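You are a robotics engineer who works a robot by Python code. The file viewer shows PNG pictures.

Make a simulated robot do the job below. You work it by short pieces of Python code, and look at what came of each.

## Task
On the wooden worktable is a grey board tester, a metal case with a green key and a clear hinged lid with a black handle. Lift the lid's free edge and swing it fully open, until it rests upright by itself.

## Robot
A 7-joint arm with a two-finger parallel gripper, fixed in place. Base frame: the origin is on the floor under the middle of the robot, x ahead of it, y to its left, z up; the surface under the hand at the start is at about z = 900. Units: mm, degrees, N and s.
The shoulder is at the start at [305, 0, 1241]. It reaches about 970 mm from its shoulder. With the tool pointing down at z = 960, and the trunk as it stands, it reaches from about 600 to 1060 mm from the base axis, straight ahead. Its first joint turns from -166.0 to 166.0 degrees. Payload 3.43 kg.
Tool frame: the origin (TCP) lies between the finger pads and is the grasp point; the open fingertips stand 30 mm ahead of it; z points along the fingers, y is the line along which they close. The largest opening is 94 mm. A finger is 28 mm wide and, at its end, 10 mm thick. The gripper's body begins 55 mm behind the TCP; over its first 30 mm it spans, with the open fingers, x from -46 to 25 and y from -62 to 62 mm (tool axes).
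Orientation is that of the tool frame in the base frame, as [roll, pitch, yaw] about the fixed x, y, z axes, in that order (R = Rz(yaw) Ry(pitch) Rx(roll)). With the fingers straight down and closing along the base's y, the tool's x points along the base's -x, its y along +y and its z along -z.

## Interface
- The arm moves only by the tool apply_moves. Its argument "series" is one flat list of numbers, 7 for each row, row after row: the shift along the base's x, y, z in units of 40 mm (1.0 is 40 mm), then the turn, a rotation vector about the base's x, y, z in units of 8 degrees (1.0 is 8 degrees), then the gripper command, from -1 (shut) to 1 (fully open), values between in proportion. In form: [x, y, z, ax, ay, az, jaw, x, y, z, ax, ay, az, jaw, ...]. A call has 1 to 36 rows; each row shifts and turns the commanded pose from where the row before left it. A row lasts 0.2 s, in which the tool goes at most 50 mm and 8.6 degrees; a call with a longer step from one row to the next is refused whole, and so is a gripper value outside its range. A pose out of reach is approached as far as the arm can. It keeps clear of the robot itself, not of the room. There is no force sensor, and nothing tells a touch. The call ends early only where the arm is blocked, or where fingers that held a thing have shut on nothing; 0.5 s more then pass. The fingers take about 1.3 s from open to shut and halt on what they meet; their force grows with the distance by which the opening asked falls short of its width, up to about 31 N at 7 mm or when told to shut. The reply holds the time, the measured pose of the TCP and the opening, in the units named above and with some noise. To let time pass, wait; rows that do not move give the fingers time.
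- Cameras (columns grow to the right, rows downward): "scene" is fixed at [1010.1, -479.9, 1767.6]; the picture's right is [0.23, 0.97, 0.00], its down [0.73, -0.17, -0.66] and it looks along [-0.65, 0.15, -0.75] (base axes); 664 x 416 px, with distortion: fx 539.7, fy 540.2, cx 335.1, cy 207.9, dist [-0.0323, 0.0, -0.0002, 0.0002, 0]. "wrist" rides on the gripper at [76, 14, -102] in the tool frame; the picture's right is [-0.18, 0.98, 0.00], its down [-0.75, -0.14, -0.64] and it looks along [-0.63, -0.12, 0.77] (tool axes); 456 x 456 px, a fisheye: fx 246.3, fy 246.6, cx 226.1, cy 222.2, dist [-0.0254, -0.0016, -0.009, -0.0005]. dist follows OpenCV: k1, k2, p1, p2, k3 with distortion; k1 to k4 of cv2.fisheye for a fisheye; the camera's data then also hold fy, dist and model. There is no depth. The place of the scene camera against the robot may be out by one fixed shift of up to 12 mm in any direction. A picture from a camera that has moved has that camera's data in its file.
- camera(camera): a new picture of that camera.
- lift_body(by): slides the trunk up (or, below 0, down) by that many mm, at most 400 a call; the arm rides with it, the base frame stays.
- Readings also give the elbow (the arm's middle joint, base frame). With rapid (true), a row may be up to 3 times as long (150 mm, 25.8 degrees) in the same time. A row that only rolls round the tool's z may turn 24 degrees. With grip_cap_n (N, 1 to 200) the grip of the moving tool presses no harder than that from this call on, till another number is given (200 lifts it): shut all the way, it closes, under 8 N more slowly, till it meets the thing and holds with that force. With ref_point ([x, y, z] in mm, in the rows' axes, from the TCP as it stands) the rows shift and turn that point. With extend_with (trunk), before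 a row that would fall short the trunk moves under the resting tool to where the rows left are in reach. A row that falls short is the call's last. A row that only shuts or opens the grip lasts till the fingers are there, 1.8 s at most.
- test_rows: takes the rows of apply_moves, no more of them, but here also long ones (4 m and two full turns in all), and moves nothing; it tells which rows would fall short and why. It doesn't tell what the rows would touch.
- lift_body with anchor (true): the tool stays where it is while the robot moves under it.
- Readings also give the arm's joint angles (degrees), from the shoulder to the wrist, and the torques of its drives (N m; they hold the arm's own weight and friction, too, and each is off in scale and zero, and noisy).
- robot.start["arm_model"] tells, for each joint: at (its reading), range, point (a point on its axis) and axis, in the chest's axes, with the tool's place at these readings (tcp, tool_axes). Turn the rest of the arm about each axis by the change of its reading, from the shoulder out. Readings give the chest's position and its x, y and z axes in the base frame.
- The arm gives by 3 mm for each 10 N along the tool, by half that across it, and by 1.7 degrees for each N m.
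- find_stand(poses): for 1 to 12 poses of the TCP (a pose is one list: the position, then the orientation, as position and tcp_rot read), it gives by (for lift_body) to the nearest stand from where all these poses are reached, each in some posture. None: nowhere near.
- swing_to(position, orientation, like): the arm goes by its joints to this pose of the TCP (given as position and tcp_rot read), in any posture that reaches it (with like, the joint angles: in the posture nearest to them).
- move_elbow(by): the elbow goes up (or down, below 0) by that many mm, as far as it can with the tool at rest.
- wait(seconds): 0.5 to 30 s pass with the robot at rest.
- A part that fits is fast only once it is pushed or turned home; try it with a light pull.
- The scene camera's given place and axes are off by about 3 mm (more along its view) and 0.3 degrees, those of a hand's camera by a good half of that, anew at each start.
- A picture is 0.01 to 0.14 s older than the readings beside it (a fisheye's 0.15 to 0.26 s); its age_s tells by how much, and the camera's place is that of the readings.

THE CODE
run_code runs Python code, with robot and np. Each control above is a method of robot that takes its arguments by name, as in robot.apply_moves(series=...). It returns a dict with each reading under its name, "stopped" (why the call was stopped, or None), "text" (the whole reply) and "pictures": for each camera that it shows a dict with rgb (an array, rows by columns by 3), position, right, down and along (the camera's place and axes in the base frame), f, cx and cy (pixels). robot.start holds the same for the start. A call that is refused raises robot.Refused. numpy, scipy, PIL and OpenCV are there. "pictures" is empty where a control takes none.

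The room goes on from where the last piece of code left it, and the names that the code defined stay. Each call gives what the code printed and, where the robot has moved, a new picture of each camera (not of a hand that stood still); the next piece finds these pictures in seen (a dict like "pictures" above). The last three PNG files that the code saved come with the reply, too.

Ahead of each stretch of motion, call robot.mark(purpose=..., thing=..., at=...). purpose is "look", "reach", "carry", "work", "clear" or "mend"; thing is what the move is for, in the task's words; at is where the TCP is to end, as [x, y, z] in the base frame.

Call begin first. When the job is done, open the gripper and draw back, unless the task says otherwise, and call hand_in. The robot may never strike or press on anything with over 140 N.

Request:
begin()

```text
The code runs in /workdir/runs/start0.
clock: 0.0
position: [556.7, -165.8, 1355.4]
tcp_rot: [-179.9, -0.1, -180.0]
gripper_width: 94.2
joint angles: [-28.0, 110.7, 46.6, 122.0, -133.2, -111.0, -110.7]
joint torques: [0.65, 16.75, -6.32, -5.18, -0.02, -0.06, 0.08]
elbow: [640.8, 147.1, 1409.3]
trunk travel left (down, up): [-356.0, 134.0]
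chest position: [306.9, -0.0, 1239.4]
chest axes: [[1.0, 0.0002, -0.0015], [-0.0002, 1.0, -0.0002], [0.0015, 0.0002, 1.0]]
at 0 s; pictures: scene, wrist
```

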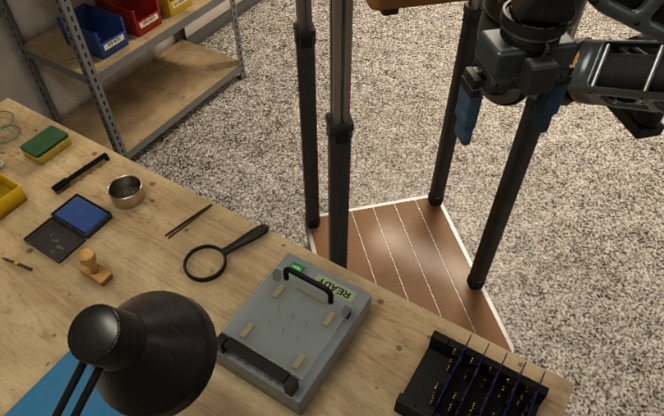

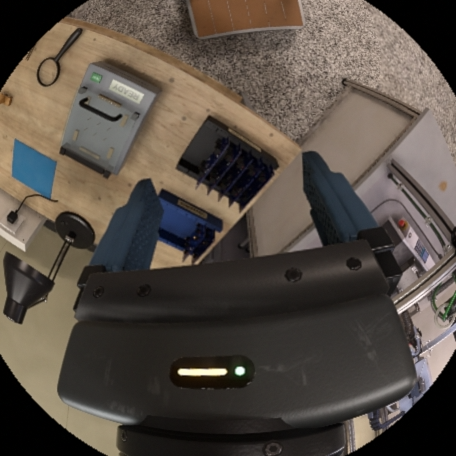

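```python
import cv2, json
from PIL import Image
S=robot.start
print({k:v for k,v in S.items() if k not in ('pictures',)})
for n,p in S['pictures'].items():
    print(n,{k:v for k,v in p.items() if k!='rgb'})
sc=S['pictures']['scene']; wr=S['pictures']['wrist']
def crop(p,box,s,name):
    im=Image.fromarray(p['rgb']).crop(box)
    im=im.resize((im.width*s,im.height*s),Image.BICUBIC); im.save(name)
crop(sc,(200,236,390,416),6,'a.png')
crop(wr,(45,45,175,190),7,'b.png')
crop(wr,(0,0,456,456),2,'c.png')
```

```text
{'stopped': None, 'text': 'clock: 0.0\nposition: [556.7, -165.8, 1355.4]\ntcp_rot: [-179.9, -0.1, -180.0]\ngripper_width: 94.2\njoint angles: [-28.0, 110.7, 46.6, 122.0, -133.2, -111.0, -110.7]\njoint torques: [0.65, 16.75, -6.32, -5.18, -0.02, -0.06, 0.08]\nelbow: [640.8, 147.1, 1409.3]\ntrunk travel left (down, up): [-356.0, 134.0]\nchest position: [306.9, -0.0, 1239.4]\nchest axes: [[1.0, 0.0002, -0.0015], [-0.0002, 1.0, -0.0002], [0.0015, 0.0002, 1.0]]', 'clock': 0.0, 'position': [556.7, -165.8, 1355.4], 'tcp_rot': [-179.9, -0.1, -180.0], 'gripper_width': 94.2, 'joint angles': [-28.0, 110.7, 46.6, 122.0, -133.2, -111.0, -110.7], 'joint torques': [0.65, 16.75, -6.32, -5.18, -0.02, -0.06, 0.08], 'elbow': [640.8, 147.1, 1409.3], 'trunk travel left (down, up)': [-356.0, 134.0], 'chest position': [306.9, -0.0, 1239.4], 'chest axes': [[1.0, 0.0002, -0.0015], [-0.0002, 1.0, -0.0002], [0.0015, 0.0002, 1.0]], 'arm_model': {'at': [-27.96, 110.67, 46.61, 122.01, -133.25, -110.97, -110.74], 'range': [[-164.0, 164.0], [-84.0, 124.0], [-147.0, 147.0], [2.0, 147.0], [-164.0, 164.0], [-115.0, 115.0], [-172.0, 172.0]], 'point': [[-2.0, -0.3, 101.3], [-1.8, -0.3, 1.3], [98.0, 52.7, 44.1], [335.7, 146.9, 169.1], [327.8, 45.9, 235.0], [247.3, -166.2, 321.7], [247.4, -166.2, 251.7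]], 'axis': [[0.0015, 0.0002, -1.0], [0.4689, -0.8833, 0.0005], [0.8259, 0.4386, 0.3544], [0.5497, -0.4863, -0.6792], [-0.3313, -0.8733, 0.3571], [-0.9352, 0.3541, -0.0017], [0.0019, 0.0002, -1.0]], 'slides': [False, False, False, False, False, False, False], 'tcp': [247.7, -166.1, 116.7], 'tool_axes': [[-1.0, -0.0001, -0.0019], [-0.0001, 1.0, 0.0002], [0.0019, 0.0002, -1.0]]}}
scene {'position': array([1010.1, -479.9, 1767.6]), 'right': array([0.2323, 0.9727, 0.    ]), 'down': array([ 0.7267, -0.1735, -0.6647]), 'along': array([-0.6465,  0.1544, -0.7471]), 'f': 539.7, 'cx': 335.1, 'cy': 207.9, 'fy': 540.2, 'dist': array([-0.0323,  0.    , -0.0002,  0.0002,  0.    ]), 'model': 'radial', 'age_s': 0.064}
wrist {'position': array([ 481.8, -150.7, 1457.7]), 'right': array([ 1.836e-01,  9.830e-01, -3.000e-04]), 'down': array([ 0.7552, -0.1408,  0.6403]), 'along': array([ 0.6294, -0.1178, -0.7681]), 'f': 246.3, 'cx': 226.1, 'cy': 222.2, 'fy': 246.6, 'dist': array([-0.0254, -0.0016, -0.009 , -0.0005]), 'model': 'fisheye', 'age_s': 0.228}
at 0 s; pictures: a.png, b.png, c.png
```

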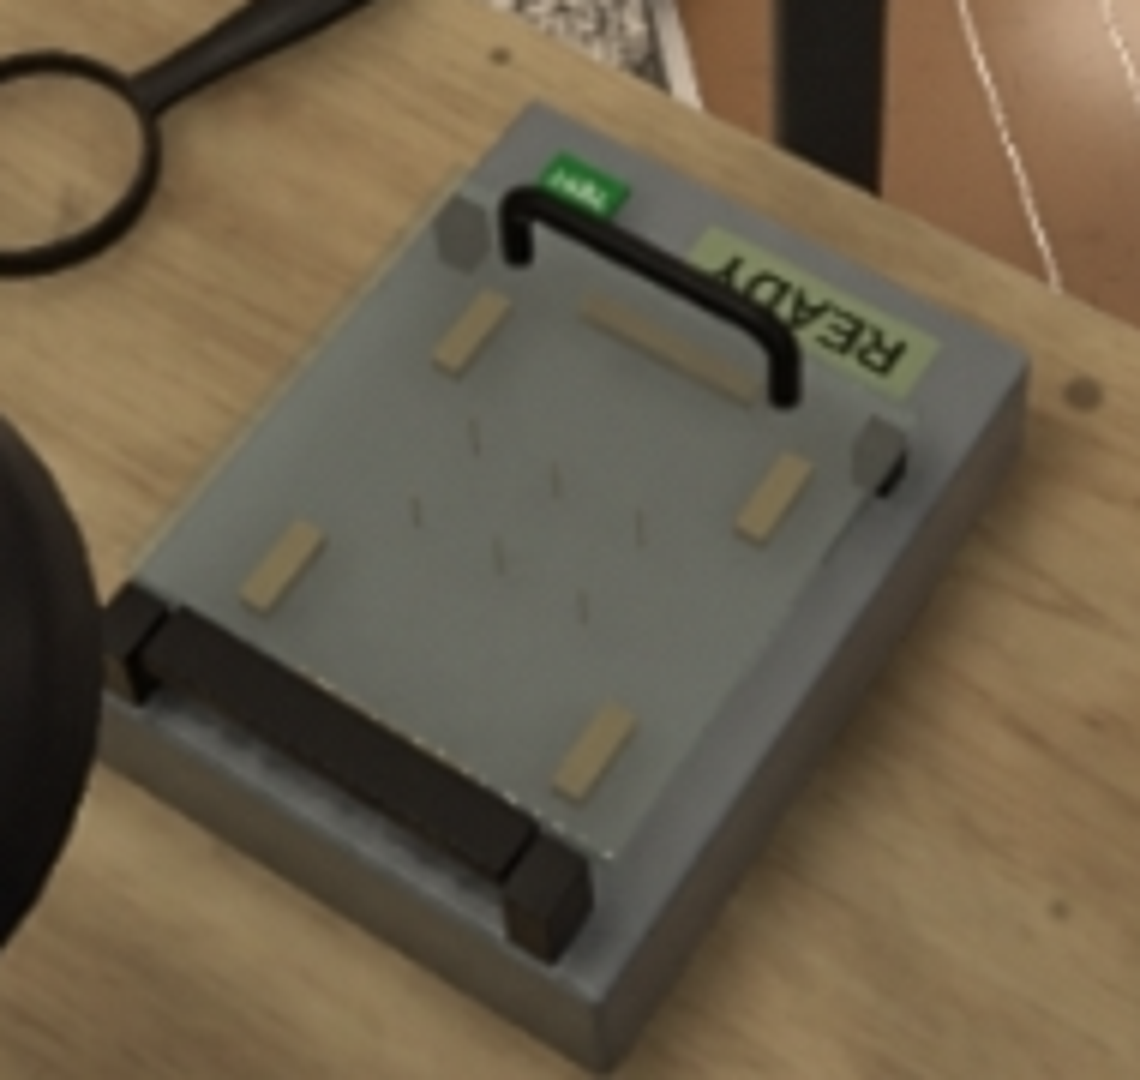

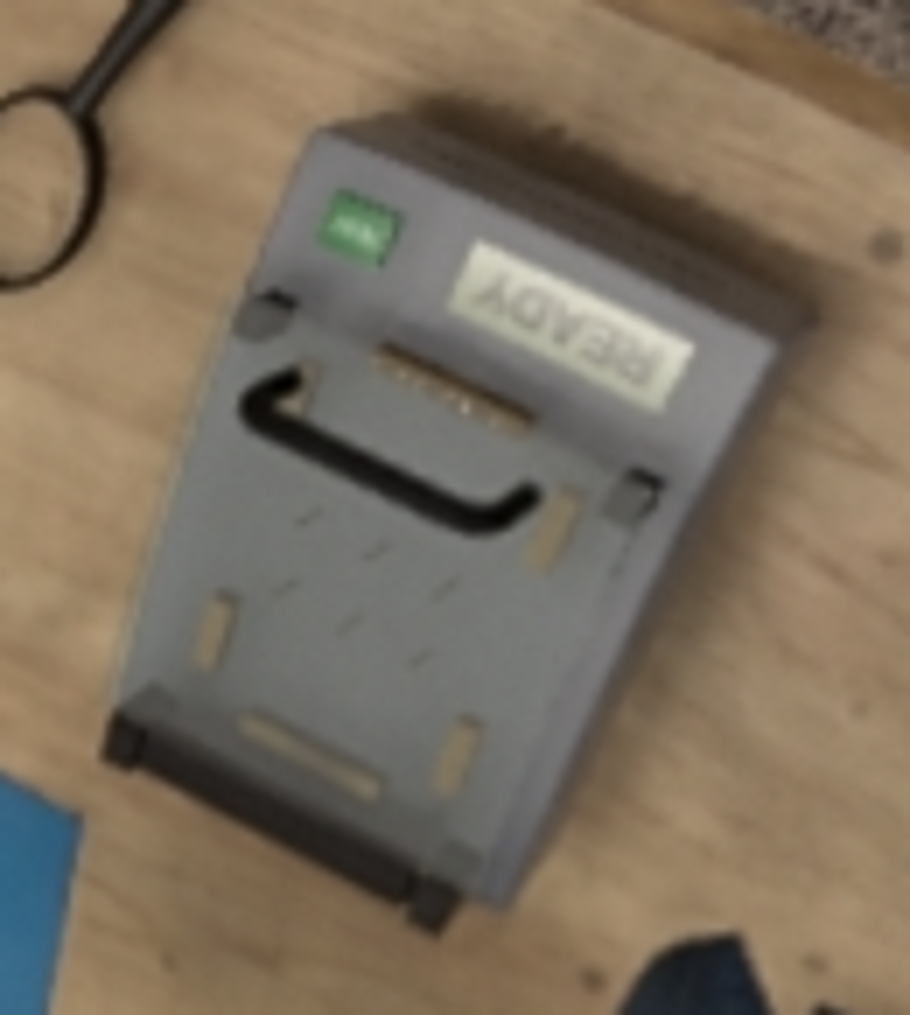

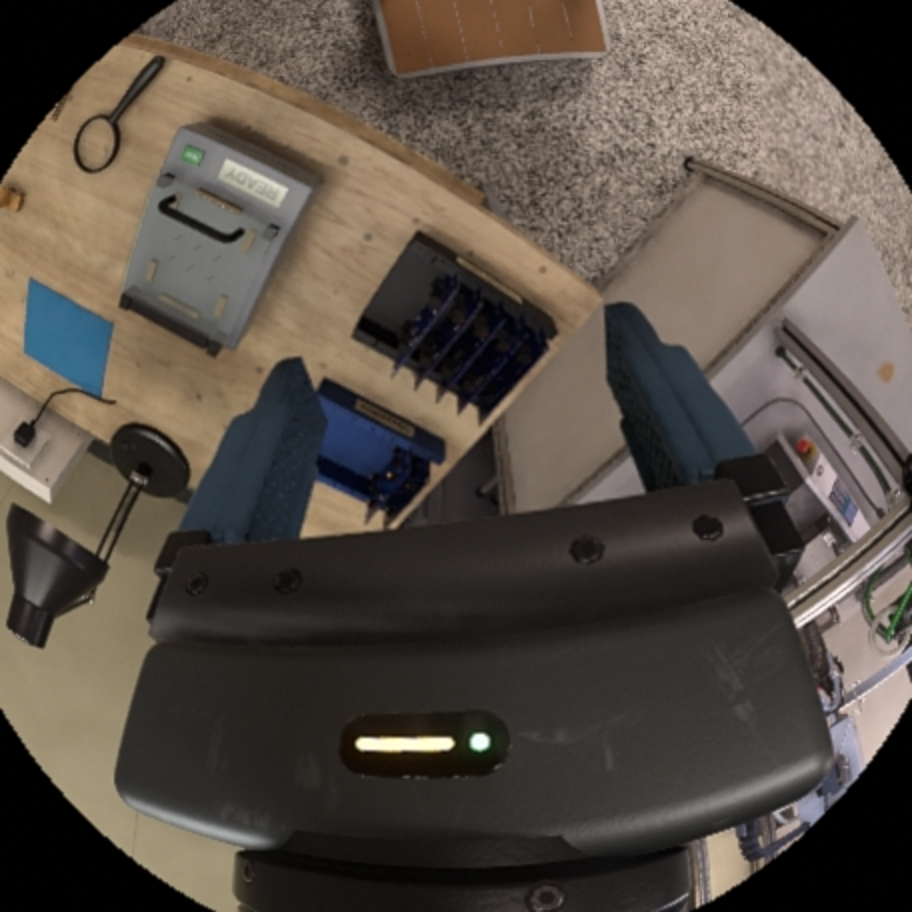

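```python
def Kof(p): return np.array([[p['f'],0,p['cx']],[0,p['fy'],p['cy']],[0,0,1.]])
def Rof(p): return np.array([p['right'],p['down'],p['along']]).T
def ray(p,uv):
    a=np.array(uv,float).reshape(1,1,2)
    if p['model']=='fisheye': n=cv2.fisheye.undistortPoints(a,Kof(p),np.array(p['dist'],float))
    else: n=cv2.undistortPoints(a,Kof(p),np.array(p['dist'],float))
    d=Rof(p)@np.array([*n.ravel(),1.]); return np.array(p['position'],float),d/np.linalg.norm(d)
def proj(p,X):
    X=np.atleast_2d(np.array(X,float)); c=(X-p['position'])@Rof(p)
    if p['model']=='fisheye':
        r=np.hypot(c[:,0],c[:,1]); th=np.arctan2(r,c[:,2]); k=p['dist']
        td=th*(1+k[0]*th**2+k[1]*th**4+k[2]*th**6+k[3]*th**8)
        return np.c_[p['f']*td*c[:,0]/r+p['cx'],p['fy']*td*c[:,1]/r+p['cy']]
    return cv2.projectPoints(c,np.zeros(3),np.zeros(3),Kof(p),np.array(p['dist'],float))[0].reshape(-1,2)
def tri(*rs):
    A=np.zeros((3,3));b=np.zeros(3)
    for o,d in rs:
        M=np.eye(3)-np.outer(d,d);A+=M;b+=M@o
    X=np.linalg.solve(A,b)
    return X,[round(float(np.linalg.norm(np.cross(X-o,d))),1) for o,d in rs]
def atz(r,z): o,d=r; return o+d*(z-o[2])/d[2]
def un(box,s,uv): return (box[0]+(uv[0]+.5)/s-.5, box[1]+(uv[1]+.5)/s-.5)
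np.set_printoptions(precision=1,suppress=True)
F={'key':((585,186),(358,229)),'footA':((518,258),(292,378)),'footB':((784,398),(530,492)),
'cornA':((535,100),(318,131)),'cornB':((1030,358),(778,347)),'cornC':((600,1005),(505,910)),
'disp1':((710,228),(478,240)),'disp2':((940,345),(694,347)),'disp3':((905,397),(660,412)),
'barA':((520,200),(252,412)),'barB':((778,338),(485,523)),
'pad1':((283,566),(216,632)),'pad2':((596,750),(459,757)),'pad3':((775,497),(555,530)),
'knot':((1083,393),(886,243)),'hingeB':((550,870),(432,912)),'hingeA':((135,615),(122,745))}
for k,(a,b) in F.items():
    print(k,*tri(ray(sc,un((200,236),6,a)),ray(wr,un((45,45),7,b))))
print('lamp top',*tri(ray(sc,(95,333)),ray(wr,(13,319))))
print('lamp shade',*tri(ray(sc,(160,352)),ray(wr,(27,270))))
print('lamp base',atz(ray(wr,(75,230)),915))
crop(sc,(0,0,664,416),2,'a.png')
```

```text
key [ 449.1 -414.8  979. ] [1.0, 1.0]
footA [ 484.9 -439.6 1000.8] [1.2, 1.2]
footB [ 546.5 -376.7 1000.1] [0.8, 0.8]
cornA [ 411.2 -422.6  973.5] [2.2, 2.2]
cornB [ 531.7 -301.5  971.1] [0.1, 0.1]
cornC [ 688.1 -457.8  967.7] [0.2, 0.2]
disp1 [ 468.1 -381.   972.8] [1.0, 1.0]
disp2 [ 523.4 -325.5  973.6] [0.6, 0.6]
disp3 [ 539.3 -340.2  976. ] [0.5, 0.5]
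barA [ 488.3 -436.9 1032.1] [2.0, 2.0]
barB [ 546.2 -378.  1030.2] [0.9, 0.9]
pad1 [ 554.3 -517.9  978.1] [1.8, 1.8]
pad2 [ 625.8 -445.4  977.7] [1.2, 1.2]
pad3 [ 563.7 -383.4  978.6] [0.8, 0.8]
knot [ 513.6 -276.6  914.6] [0.2, 0.2]
hingeB [ 666.7 -463.5 1002.6] [1.2, 1.2]
hingeA [ 573.6 -556.4 1002.4] [1.6, 1.6]
lamp top [ 740.8 -629.2 1345.5] [2.4, 2.4]
lamp shade [ 709.1 -600.  1241.1] [1.2, 1.2]
lamp base [ 865.4 -752.3  915. ]
at 0 s; pictures: a.png
```

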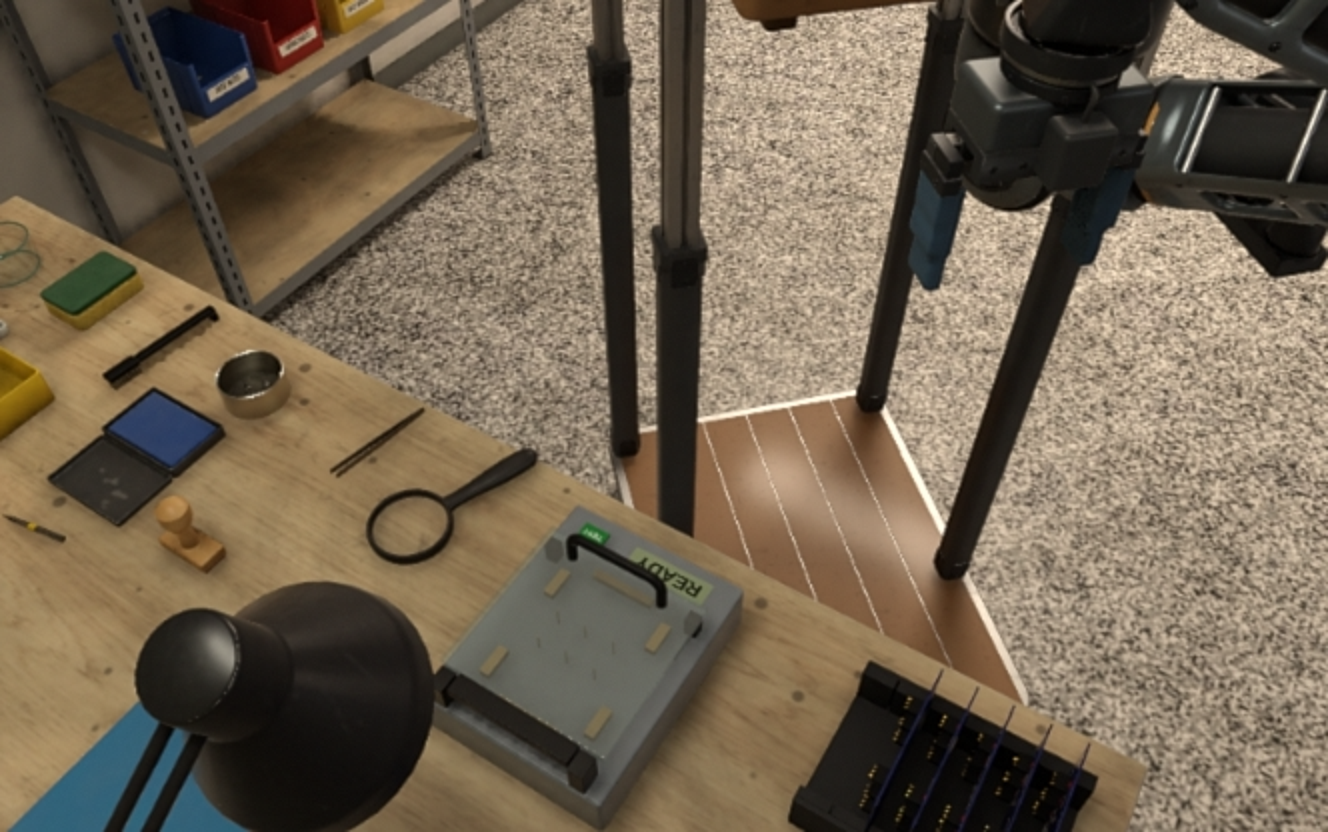

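```python
def avgpic(cam,n=6):
    ps=[robot.camera(camera=cam)['pictures'][cam] for _ in range(n)]
    p=dict(ps[-1]); p['rgb']=np.mean([q['rgb'].astype(float) for q in ps],0).round().astype(np.uint8)
    for k in ('position','right','down','along'): p[k]=np.mean([q[k] for q in ps],0)
    return p
sc0=avgpic('scene'); wr0=avgpic('wrist')
def cropg(p,box,s,name,g=0.6,pts=None,lines=None):
    a=(255*(p['rgb']/255.)**g).astype(np.uint8)
    im=Image.fromarray(a).crop(box); im=np.array(im.resize((im.width*s,im.height*s),Image.BICUBIC))
    f=lambda X:((proj(p,X)-box[:2]+.5)*s-.5)
    if pts is not None:
        for q in f(pts): cv2.circle(im,(int(round(q[0])),int(round(q[1]))),2,(255,0,0),-1)
    if lines is not None:
        for L in lines:
            L=np.array(L,float); D=np.vstack([np.linspace(L[i],L[i+1],8) for i in range(len(L)-1)])
            cv2.polylines(im,[f(D).round().astype(np.int32)],False,(255,0,0),1,cv2.LINE_AA)
    Image.fromarray(im).save(name)
cropg(sc0,(430,0,664,170),5,'a.png')
cropg(wr0,(0,190,130,340),7,'b.png')
cropg(wr0,(150,100,310,270),6,'c.png')
```

```text
at 0 s; pictures: a.png, b.png, c.png
```

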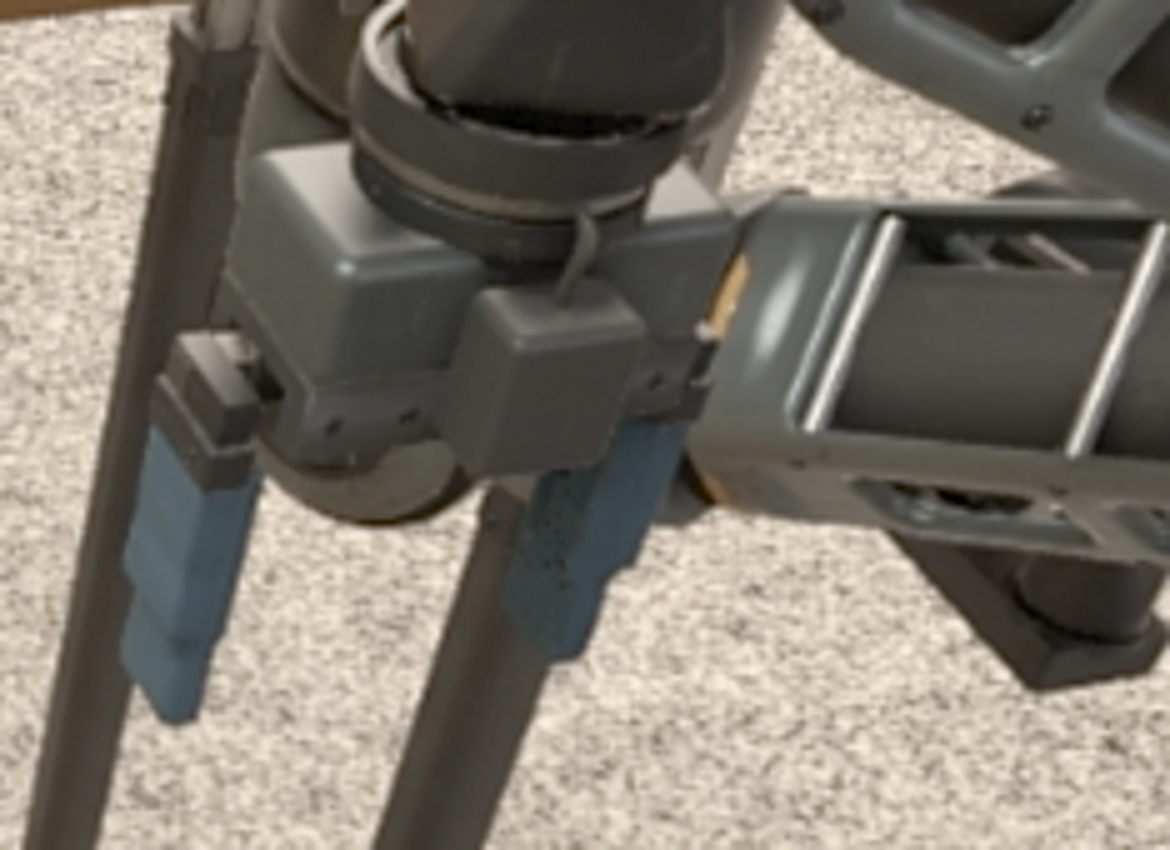

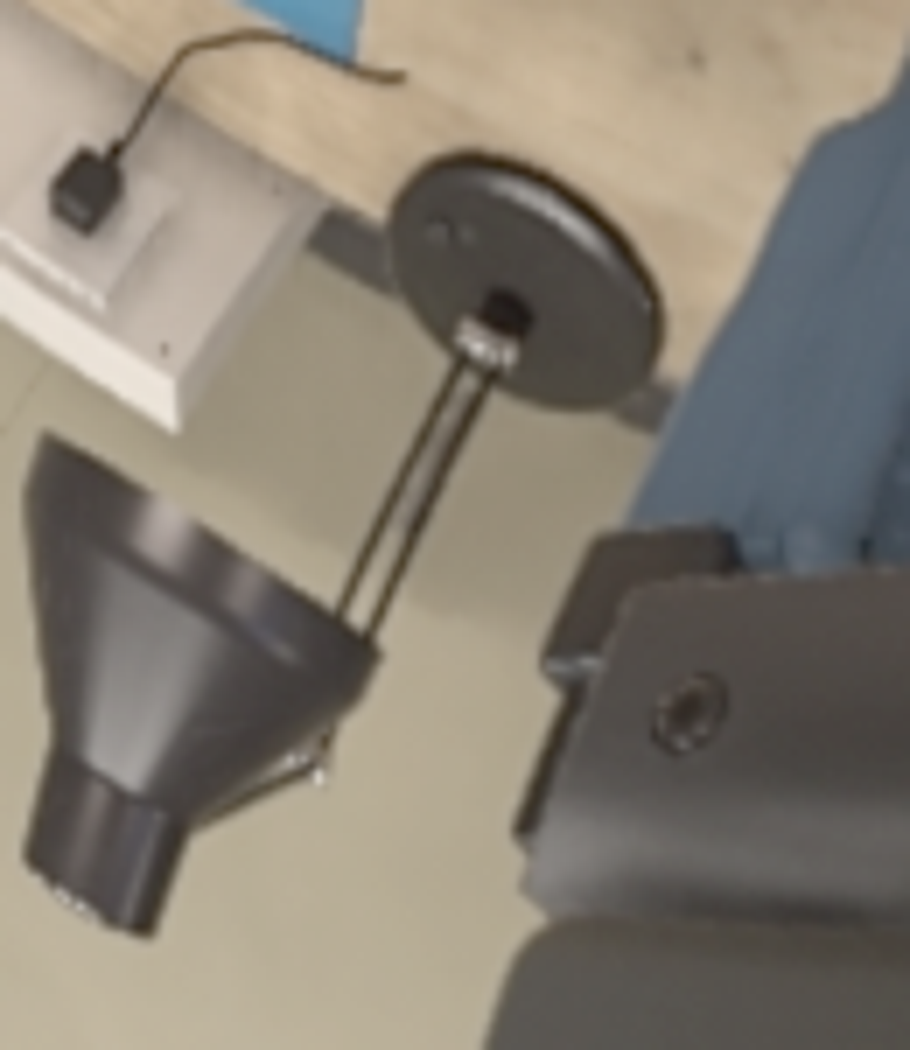

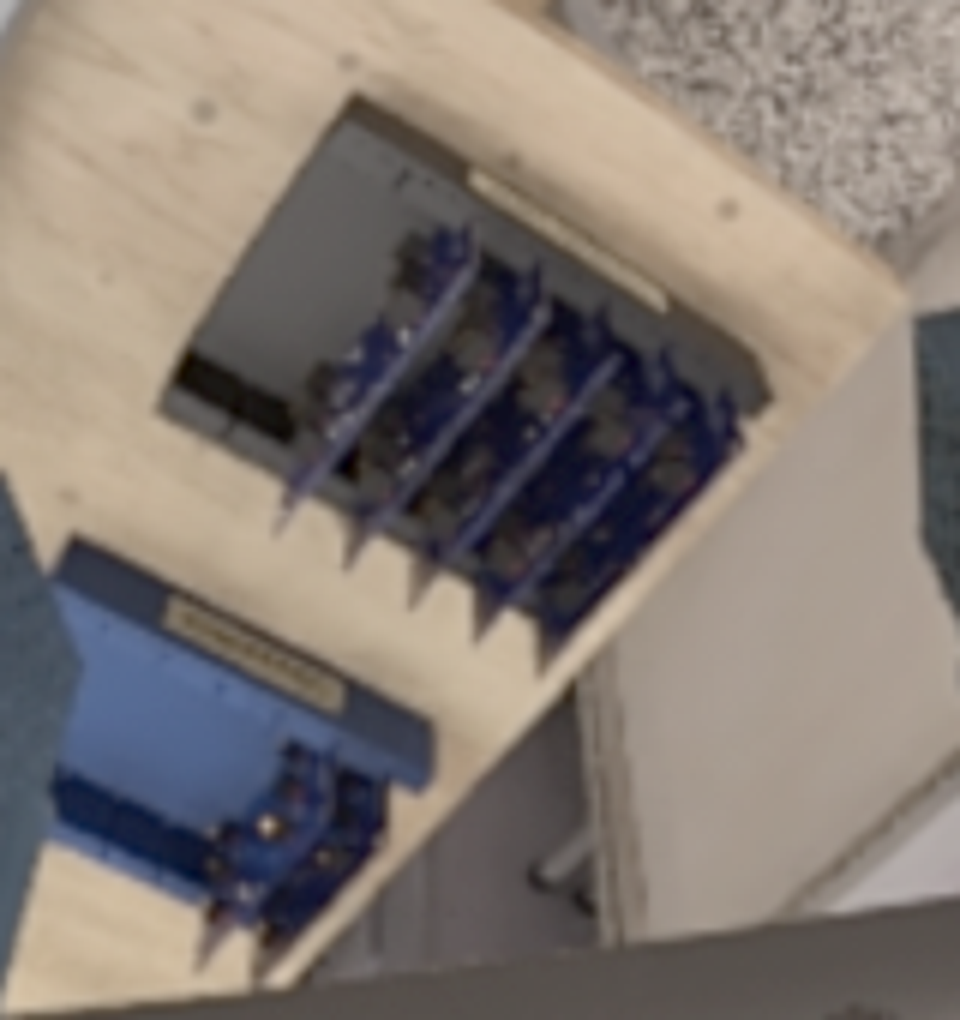

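```python
cropg(sc0,(40,276,240,416),5,'a.png')
cropg(sc0,(385,316,585,416),6,'b.png')
cropg(sc0,(210,320,320,416),10,'c.png')
```

```text
at 0 s; pictures: a.png, b.png, c.png
```

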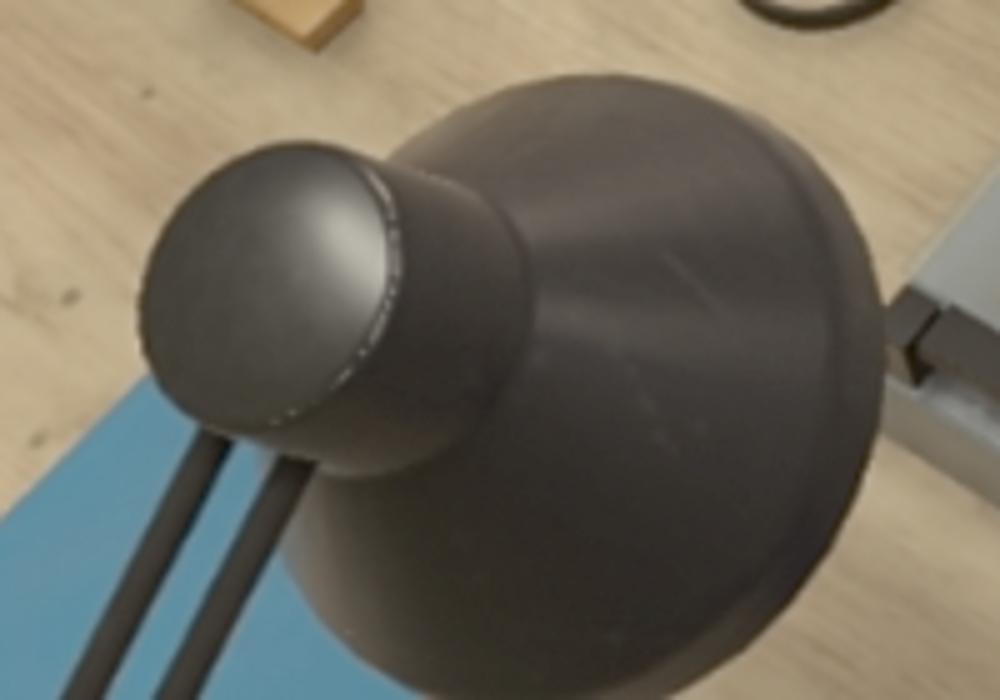

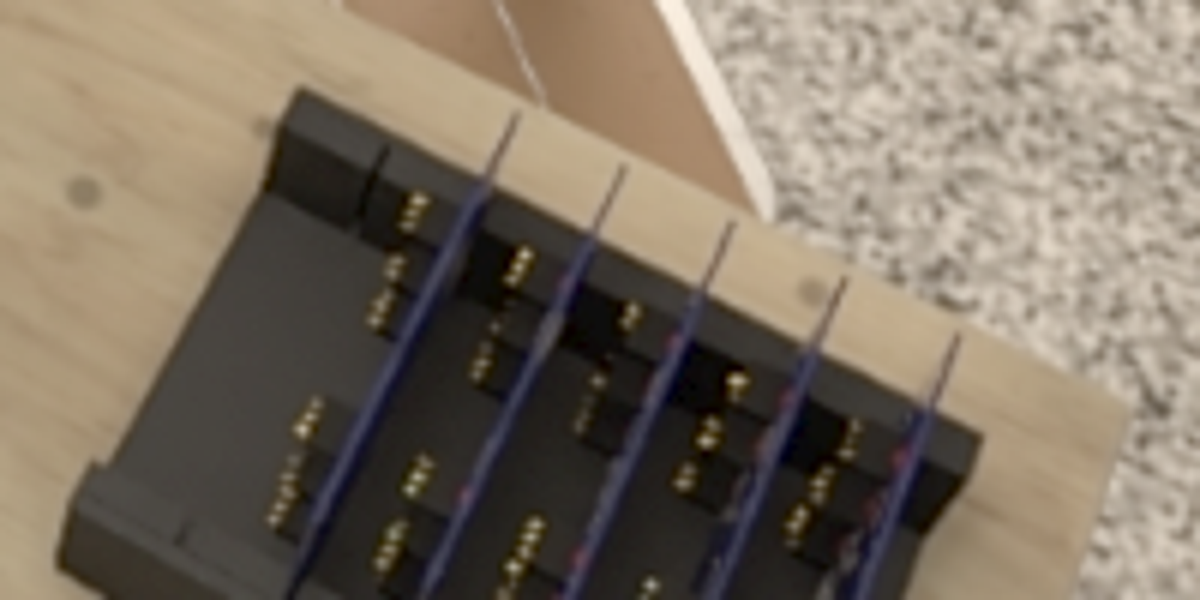

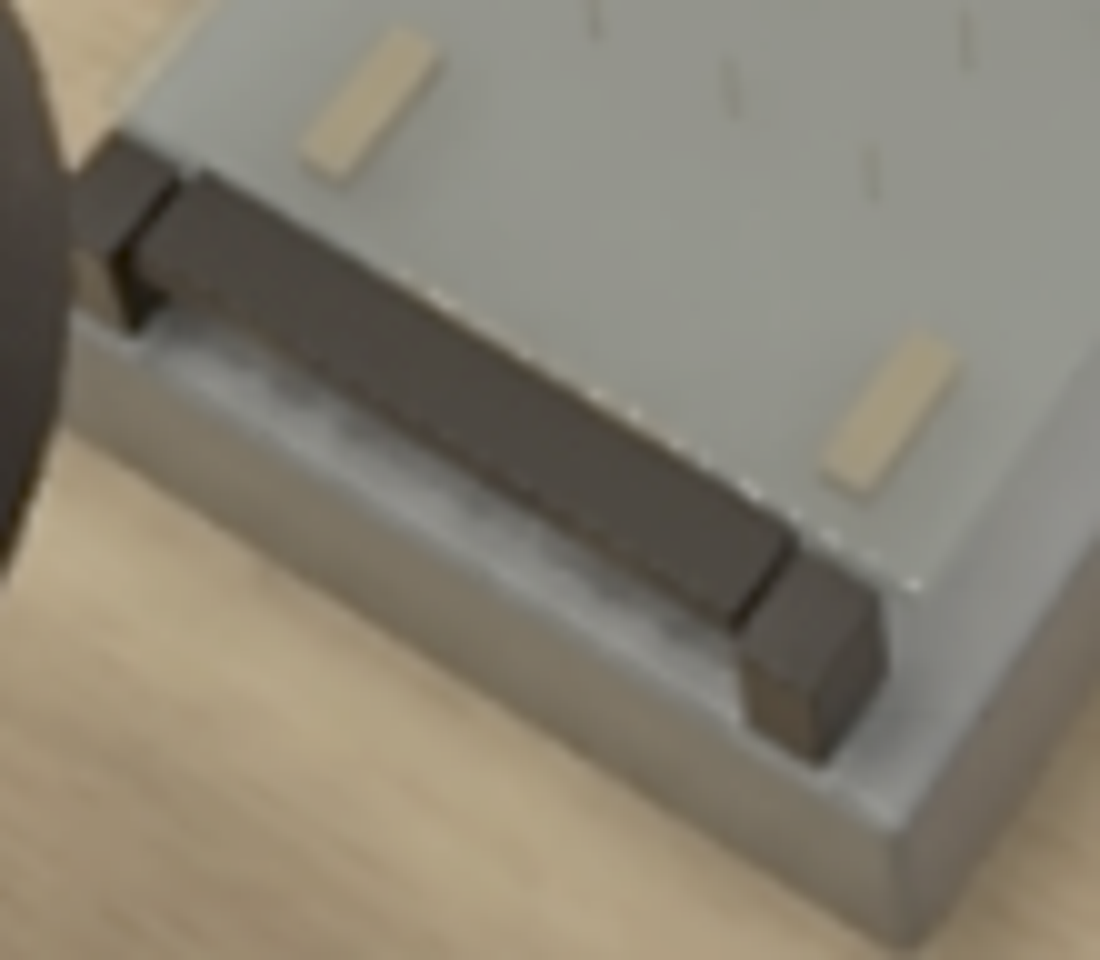

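```python
from scipy.spatial.transform import Rotation as Rot
from scipy.optimize import least_squares
U=np.array([1,-1,0])/2**.5; V=np.array([1,1,0])/2**.5; Z=np.array([0,0,1.])
Bm=np.array([U,V,Z])
loc=lambda X:np.array(X)@Bm.T
glo=lambda X:np.array(X,float)@Bm
def pose(r): return np.array(r['position'],float),Rot.from_euler('xyz',r['tcp_rot'],degrees=True).as_matrix()
def boxl(lo,hi):
    x0,y0,z0=lo;x1,y1,z1=hi
    L=[[(x0,y0,z),(x1,y0,z),(x1,y1,z),(x0,y1,z),(x0,y0,z)] for z in (z0,z1)]
    L+=[[(x,y,z0),(x,y,z1)] for x in (x0,x1) for y in (y0,y1)]
    return [np.array(l,float) for l in L]
p0,R0=pose(S)
hl=boxl((-14,47,-55),(14,57,30))+boxl((-14,-57,-55),(14,-47,30))+boxl((-46,-62,-85),(25,62,-55))
cropg(sc0,(430,0,600,170),6,'a.png',lines=[l@R0.T+p0 for l in hl])
cropg(wr0,(60,120,420,330),3,'b.png',lines=[l@R0.T+p0 for l in hl[:12]])
for k,(a,b) in {'rackcorner':((300,88),(345,130)),'board1':((518,112),(478,255)),'board2':((624,165),(550,305)),'knot1':((84,190),(204,110)),'knot2':((812,290),(727,208)),'knot3':((265,128),(348,62)),'tablecorner':((1132,405),(910,305)),'rackback':((58,560),(158,412))}.items():
    X,e=tri(ray(sc0,un((385,316),6,a)),ray(wr0,un((150,100),6,b))); print(k,X,loc(X),e)
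# shade rim
rs=[un((40,276),5,q) for q in [(400,148),(480,100),(600,73),(720,100),(820,180),(880,300),(870,450),(810,575),(700,680),(350,655),(290,560)]]
rw=[un((0,190),7,q) for q in [(47,432),(381,655)]]
top=tri(ray(sc0,un((40,276),5,(268,285))),ray(wr0,un((0,190),7,(88,902))))[0]
def circ(c,n,r,N=240):
    n=n/np.linalg.norm(n); a=np.cross(n,[1,0,0.]);a/=np.linalg.norm(a);b=np.cross(n,a);t=np.linspace(0,2*np.pi,N)
    return c+r*(np.outer(np.cos(t),a)+np.outer(np.sin(t),b))
def res(x):
    c=x[:3];r=x[3];n=top-c;n/=np.linalg.norm(n);o=[]
    for q in rs:
        oo,d=ray(sc0,q);P=oo+d*((c-oo)@n)/(d@n);o.append(np.linalg.norm(P-c)-r)
    Q=proj(wr0,circ(c,n,r)); a,b=np.array(rw); t=(b-a)/np.linalg.norm(b-a)
    o+= [2*((Q@t).min()-a@t),2*((Q@t).max()-b@t),2*(proj(wr0,c)[0]-(a+b)/2)@np.array([-t[1],t[0]])]
    return o
f=least_squares(res,[709,-600,1230,72]); LC=f.x[:3];LR=f.x[3];LT=top
print(f.x,f.fun,loc(LC),loc(top))
C=loc(circ(LC,top-LC,LR,13));print(C)
cropg(wr0,(0,190,130,340),7,'c.png',lines=[circ(LC,top-LC,LR,40),circ(top,top-LC,26,40)])
```

```text
rackcorner [ 616.5 -215.5  961.6] [588.3 283.5 961.6] [0.2, 0.2]
board1 [ 656.4 -176.4 1002.6] [ 588.8  339.4 1002.6] [0.9, 0.9]
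board2 [ 677.8 -156.1 1003.9] [ 589.6  368.9 1003.9] [0.9, 0.9]
knot1 [ 609.6 -271.9  914.2] [623.3 238.8 914.2] [0.3, 0.3]
knot2 [686.8 -82.1 912.7] [543.7 427.6 912.7] [1.5, 1.5]
knot3 [ 603.1 -214.7  914.2] [578.2 274.6 914.2] [0.5, 0.5]
tablecorner [739.1 -10.  911.1] [529.7 515.6 911.1] [1.4, 1.4]
rackback [ 719.9 -316.6  940.3] [733.  285.2 940.3] [0.1, 0.1]
[ 708.  -606.5 1236.7   68.6] [ 3.5  2.3  0.7 -1.1 -1.2  0.9  0.4  0.  -0.2 -0.1  0.2 -7.7 -1.5  5.5] [ 929.4   71.8 1236.7] [ 969.1   76.7 1345.2]
[[ 882.1  119.1 1251.8]
 [ 866.6   87.9 1258.9]
 [ 867.9   52.5 1260.1]
 [ 885.7   22.2 1254.9]
 [ 915.2    5.2 1244.9]
 [ 948.5    6.  1232.7]
 [ 976.7   24.5 1221.5]
 [ 992.2   55.6 1214.4]
 [ 990.9   91.  1213.3]
 [ 973.2  121.3 1218.4]
 [ 943.7  138.3 1228.5]
 [ 910.3  137.5 1240.7]
 [ 882.1  119.1 1251.8]]
at 0 s; pictures: a.png, b.png, c.png
```

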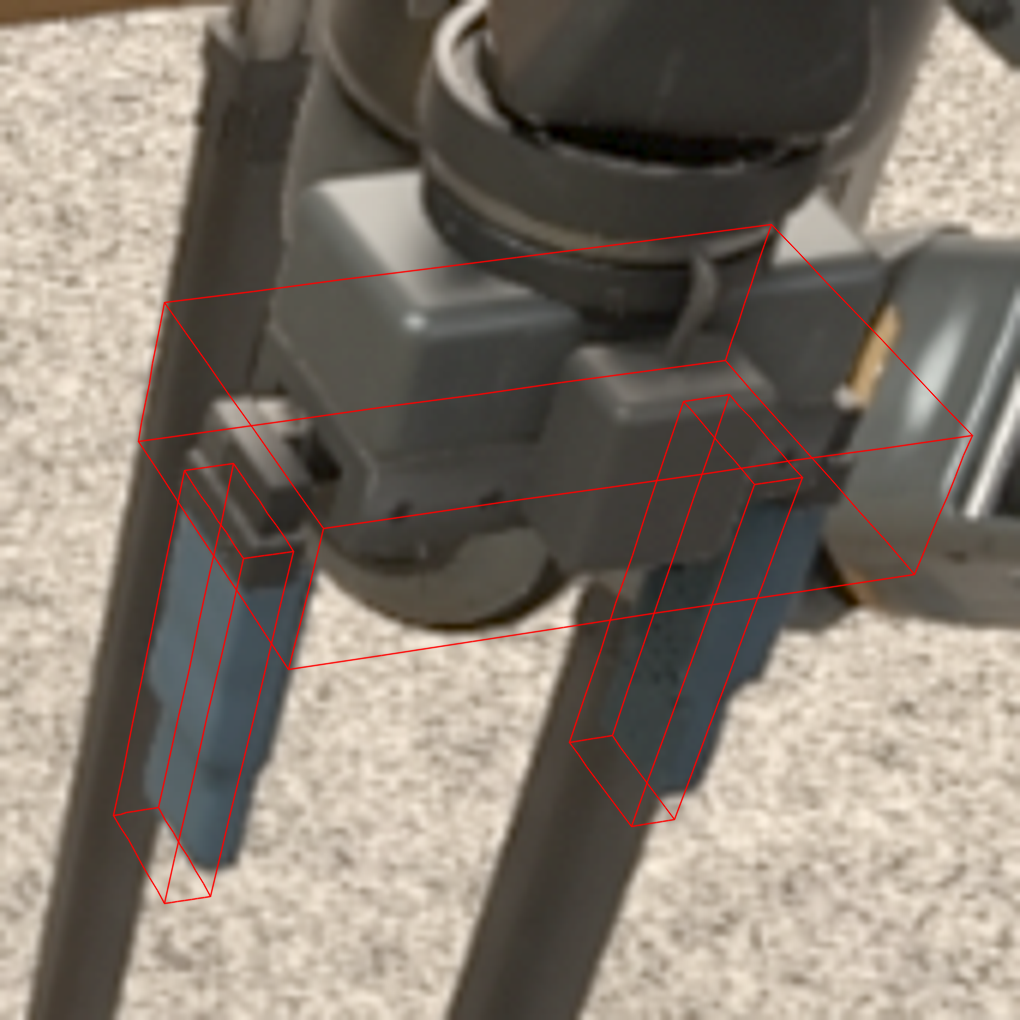

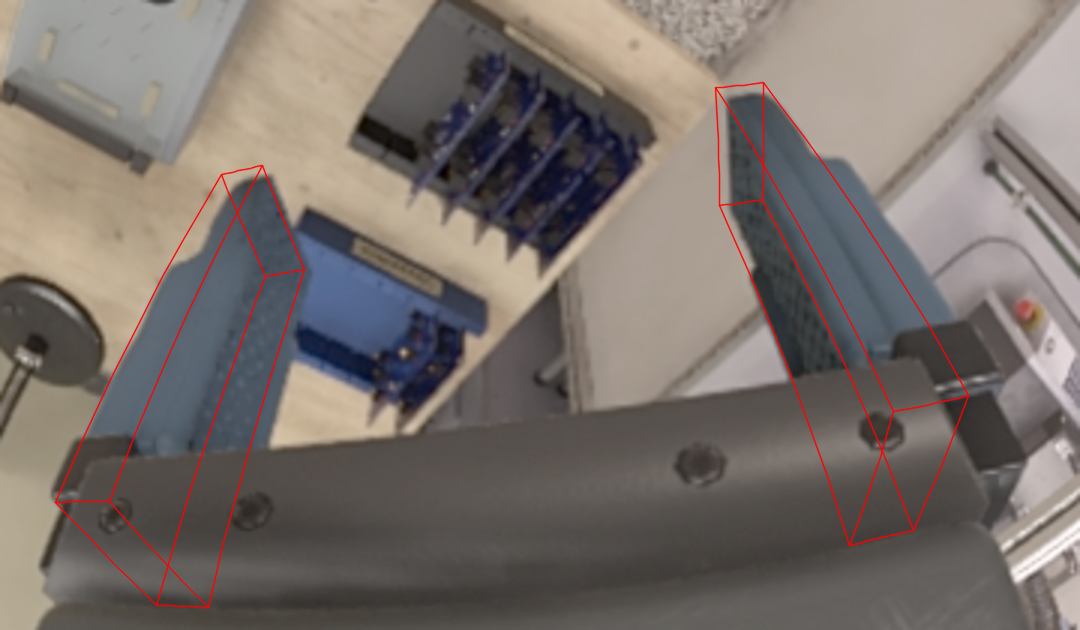

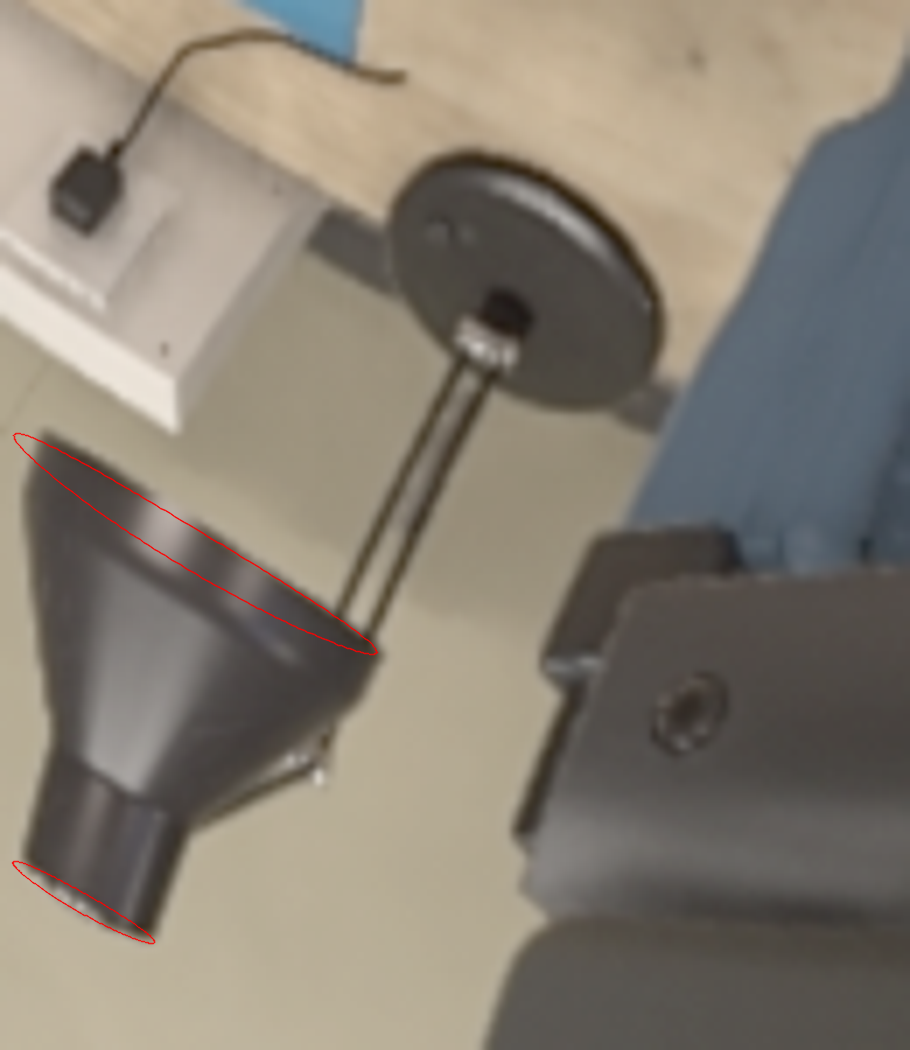

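```python
tips=np.array([(-14,-52,30),(-14,52,30)])@R0.T+p0
tipuv=np.array([un((430,0),6,(214,872)),un((430,0),6,(677,797))])
pairs=[(un((200,236),6,a),un((45,45),7,b)) for a,b in F.values()]
tab=[(un((385,316),6,a),un((150,100),6,b)) for a,b in [((84,190),(204,110)),((812,290),(727,208)),((265,128),(348,62))]]+[(un((200,236),6,F['knot'][0]),un((45,45),7,F['knot'][1]))]
def shifted(p,s): q=dict(p); q['position']=p['position']+s; return q
def res(s):
    q=shifted(sc0,s); o=list((proj(q,tips)-tipuv).ravel())
    o+=[(tri(ray(q,a),ray(wr0,b))[0][2]-900)/8 for a,b in tab]
    for a,b in pairs+tab:
        (o1,d1),(o2,d2)=ray(q,a),ray(wr0,b); n=np.cross(d1,d2); o.append((o1-o2)@n/np.linalg.norm(n)/12)
    return o+list(s/8)
f=least_squares(res,np.zeros(3)); SH=f.x; print(SH,f.fun)
sc1=shifted(sc0,SH)
for k,(a,b) in zip(F,pairs):
    X,e=tri(ray(sc1,a),ray(wr0,b)); print(k,loc(X),e)
print(loc(tri(ray(sc1,un((40,276),5,(268,285))),ray(wr0,un((0,190),7,(88,902))))[0]))
print(loc(tri(ray(sc1,un((40,276),5,(578,398))),ray(wr0,un((0,190),7,(212,545))))[0]))
```

```text
[ 4.2 -6.7 -2.7] [-0.3 -0.2 -0.2 -0.3  0.5  0.4  0.5  0.4  0.2  0.3  0.3  0.4  0.2  0.2
  0.3  0.3  0.2  0.4  0.3  0.3  0.3  0.3  0.2  0.3  0.3  0.2  0.2  0.2
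  0.2  0.5 -0.8 -0.3]
key [614.4  19.4 968.8] [1.3, 1.3]
footA [658.1  27.6 991.4] [1.5, 1.5]
footB [657.1 117.  990.8] [1.6, 1.6]
cornA [592.7 -13.5 962.9] [2.3, 2.3]
cornB [592.4 160.1 960.8] [1.0, 1.0]
cornC [816.4 160.7 959.8] [1.2, 1.2]
disp1 [603.8  57.3 962.3] [1.5, 1.5]
disp2 [603.7 137.  963.3] [1.6, 1.6]
disp3 [625.7 137.8 966.1] [1.4, 1.4]
barA [ 658.6   32.  1023.1] [2.2, 2.2]
barB [ 658.   115.9 1021.3] [1.7, 1.7]
pad1 [763.7  21.7 969.6] [2.1, 2.1]
pad2 [763.1 124.9 969.3] [2.0, 2.0]
pad3 [674.3 124.6 969.2] [1.6, 1.6]
knot [561.3 164.9 903.1] [1.1, 1.1]
hingeB [805.3 141.3 995. ] [2.1, 2.1]
hingeA [805.    8.2 994.6] [1.8, 1.8]
[ 976.9   74.8 1343.2]
[ 937.2   72.8 1228.7]
at 0 s; pictures: none, as the robot has not moved
```

```python
AM=S['arm_model']; CH=np.array(S['chest position']); CA=np.array(S['chest axes']).T
q0=np.array(AM['at']); JP=np.array(AM['point']); JA=np.array(AM['axis']); JA/=np.linalg.norm(JA,axis=1)[:,None]; JR=np.array(AM['range'])
def rod(a,t):
    K=np.array([[0,-a[2],a[1]],[a[2],0,-a[0]],[-a[1],a[0],0]]); t=np.radians(t); return np.eye(3)+np.sin(t)*K+(1-np.cos(t))*K@K
def fk(q,dz=0):
    R=np.eye(3);t=np.zeros(3);pts=[]
    for i in range(7):
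        pts.append(R@JP[i]+t); Ri=rod(JA[i],q[i]-q0[i]); t=t+R@(JP[i]-Ri@JP[i]); R=R@Ri
    c=CH+[0,0,dz]
    return CA@(R@np.array(AM['tcp'])+t)+c, CA@R@np.array(AM['tool_axes']).T, np.array(pts)@CA.T+c
def ik(p,R,q,dz=0,it=30):
    q=np.array(q,float)
    for _ in range(it):
        a,b,_p=fk(q,dz); e=np.r_[p-a,200*Rot.from_matrix(R@b.T).as_rotvec()]
        if np.linalg.norm(e)<.2: break
        J=np.zeros((6,7))
        for i in range(7):
            d=q.copy();d[i]+=.1;a2,b2,_p=fk(d,dz);J[:,i]=np.r_[a2-a,200*Rot.from_matrix(b2@b.T).as_rotvec()]/.1
        q=np.clip(q+J.T@np.linalg.solve(J@J.T+.05*np.eye(6),e),JR[:,0],JR[:,1])
    return q,np.linalg.norm(e)
def surf(lo,hi,st=7):
    g=[np.linspace(l,h,max(2,int((h-l)/st)+1)) for l,h in zip(lo,hi)]
    P=np.array(np.meshgrid(*g)).reshape(3,-1).T
    return P[((np.isclose(P,lo))|(np.isclose(P,hi))).any(1)]
def cyl(r,z0,z1):
    t=np.linspace(0,2*np.pi,24,endpoint=False); return np.array([(r*np.cos(a),r*np.sin(a),z) for a in t for z in np.linspace(z0,z1,14)])
def fingers(w):
    f=np.vstack([surf((-14,w/2,10),(14,w/2+10,30),4),surf((-15,w/2,-70),(15,w/2+15,10),5)]); return np.vstack([f,f*[1,-1,1]])
BODY=np.vstack([surf((-27,-52,-112),(27,52,-55)),surf((-46,-20,-112),(-25,20,-65)),cyl(42,-110,-245),surf((25,-8,-125),(96,36,-88))])
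def sdbox(P,lo,hi):
    lo=np.array(lo);hi=np.array(hi);d=np.abs(P-(lo+hi)/2)-(hi-lo)/2
    return np.linalg.norm(np.maximum(d,0),axis=1)+np.minimum(d.max(1),0)
LCl=np.array([935,73,1229.]);LTl=np.array([977,75,1343.])
def sdlamp(P):
    n=LTl-LCl;L=np.linalg.norm(n);n=n/L;h=(P-LCl)@n;r=np.linalg.norm(P-LCl-np.outer(h,n),axis=1)
    poly=np.array([(0,0),(70,0),(68,15),(28,82),(28,L+5),(0,L+5)],float);Q=np.c_[r,h];d=np.full(len(P),1e9)
    for a,b in zip(poly[:-1],poly[1:]):
        t=np.clip((Q-a)@(b-a)/((b-a)@(b-a)),0,1);d=np.minimum(d,np.linalg.norm(Q-a-np.outer(t,b-a),axis=1))
    ins=(h>0)&(h<L+5)&(r<np.interp(h,[0,15,82,L+5],[70,68,28,28]))
    return np.where(ins,-d,d)
HG=np.array([806,0,986.]); BAR=np.array([658,73,1021.]); ey=np.array([0,1.,0])
def handpose(th,al,ga,side,vg=73,depth=15):
    # local frame (u,v,z)
    g=HG+rod(ey,th)@(np.array([BAR[0],vg,BAR[2]])-HG)
    n=rod(ey,th-al)@np.array([0,0,1.]); c,s=np.cos(np.radians(ga)),np.sin(np.radians(ga))
    z=-(n*c+ey*s); x=side*(-ey*c+n*s); R=np.array([x,np.cross(z,x),z]).T
    return g-depth*z,R
def clear(p,R,th,w):
    Pf=fingers(w)@R.T+p;Pb=BODY@R.T+p;P=np.vstack([Pf,Pb]);Pl=(P-HG)@rod(ey,th)+HG
    return np.array([sdlamp(P).min(),sdbox(Pl,(640,-5,984),(815,152,991)).min(),min(sdbox(P,(592,-14,900),(818,161,961)).min(),sdbox(P,(603,3,900),(626,36,969)).min()),min(sdbox(P,(590,335,900),(1000,480,995)).min(),sdbox(P,(585,280,900),(1000,490,955)).min())])
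for side in (1,-1):
  for ga in (0,30,45,60,70):
    for al in (30,45,60,75,90):
        c=np.array([clear(*handpose(th,al,ga,side,85),th,30 if th in(0,110) else 10) for th in (0,30,60,75,90,100,110)]).min(0)
        p,R=handpose(110,al,ga,side,85); w=glo(p-205*R[:,2])
        print(side,ga,al,c,round(np.linalg.norm(w-[305,0,1241])))
```

```text
1 0 30 [-32.3   4.5  34.5 185.5] 904
1 0 45 [-28.5   1.7  31.7 184.3] 884
1 0 60 [-36.2   0.8  30.8 173.5] 853
1 0 75 [-41.4   2.   31.7 163.8] 812
1 0 90 [-31.2   0.    8.9 156.1] 764
1 30 30 [-28.8   0.2  30.2 150. ] 867
1 30 45 [-40.9  -1.8  28.2 142.7] 848
1 30 60 [-39.7  -1.6  28.4 130.6] 820
1 30 75 [-38.7   0.2  22.  116. ] 784
1 30 90 [-40.6  -0.    8.  103.5] 741
1 45 30 [-22.1  -0.3  29.7 127.4] 834
1 45 45 [-25.   -2.2  27.8 117.5] 818
1 45 60 [-29.1  -1.9  28.1 103.9] 794
1 45 75 [-26.9  -0.8  17.6  88.1] 763
1 45 90 [-27.2   0.    8.   67.2] 728
1 60 30 [-8.7  0.5 30.5 93.1] 792
1 60 45 [-11.2  -1.6  28.4  77.7] 780
1 60 60 [-13.3  -1.5  20.8  60.4] 763
1 60 75 [-13.3  -1.7  12.8  43.5] 740
1 60 90 [-11.1   0.    8.   29.7] 714
1 70 30 [ 6.1  1.7 31.7 58.2] 761
1 70 45 [ 7.5 -0.6 22.2 45.7] 752
1 70 60 [ 6.3 -2.2 14.3 29.4] 740
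1 70 75 [ 6.6 -2.2  9.4 12. ] 724
1 70 90 [ 6.2  0.   8.  -3.7] 706
-1 0 30 [-32.3   4.5  34.5 171.9] 904
-1 0 45 [-28.5   1.7  31.7 166. ] 884
-1 0 60 [-36.2   0.8  30.8 149.8] 853
-1 0 75 [-41.4   2.   31.7 133.5] 812
-1 0 90 [-31.2   0.    8.9 118.6] 764
-1 30 30 [ -7.9   0.2  30.2 114.8] 867
-1 30 45 [-14.9  -1.8  28.2 107.9] 848
-1 30 60 [-14.6  -1.6  28.4 100. ] 820
-1 30 75 [-17.1   0.2  22.   87.8] 784
-1 30 90 [-14.5  -0.    8.   71.5] 741
-1 45 30 [13.7 -0.3 29.7 85.7] 834
-1 45 45 [ 3.  -2.2 27.8 83.5] 818
-1 45 60 [-0.2 -1.9 28.1 79.4] 794
-1 45 75 [-0.6 -0.8 17.6 72. ] 763
-1 45 90 [ 1.   0.   8.  64.5] 728
-1 60 30 [35.9  0.5 30.5 56.8] 792
-1 60 45 [33.2 -1.6 28.4 57.2] 780
-1 60 60 [28.5 -1.5 20.8 58.5] 763
-1 60 75 [30.  -1.7 12.8 43.5] 740
-1 60 90 [28.9  0.   8.  29.7] 714
-1 70 30 [47.3  1.7 31.7 39.7] 761
-1 70 45 [48.6 -0.6 22.2 43.1] 752
-1 70 60 [45.5 -2.2 14.3 29.4] 740
-1 70 75 [47.6 -2.2  9.4 12. ] 724
-1 70 90 [45.5  0.   8.  -3.7] 706
at 0 s; pictures: none, as the robot has not moved
```

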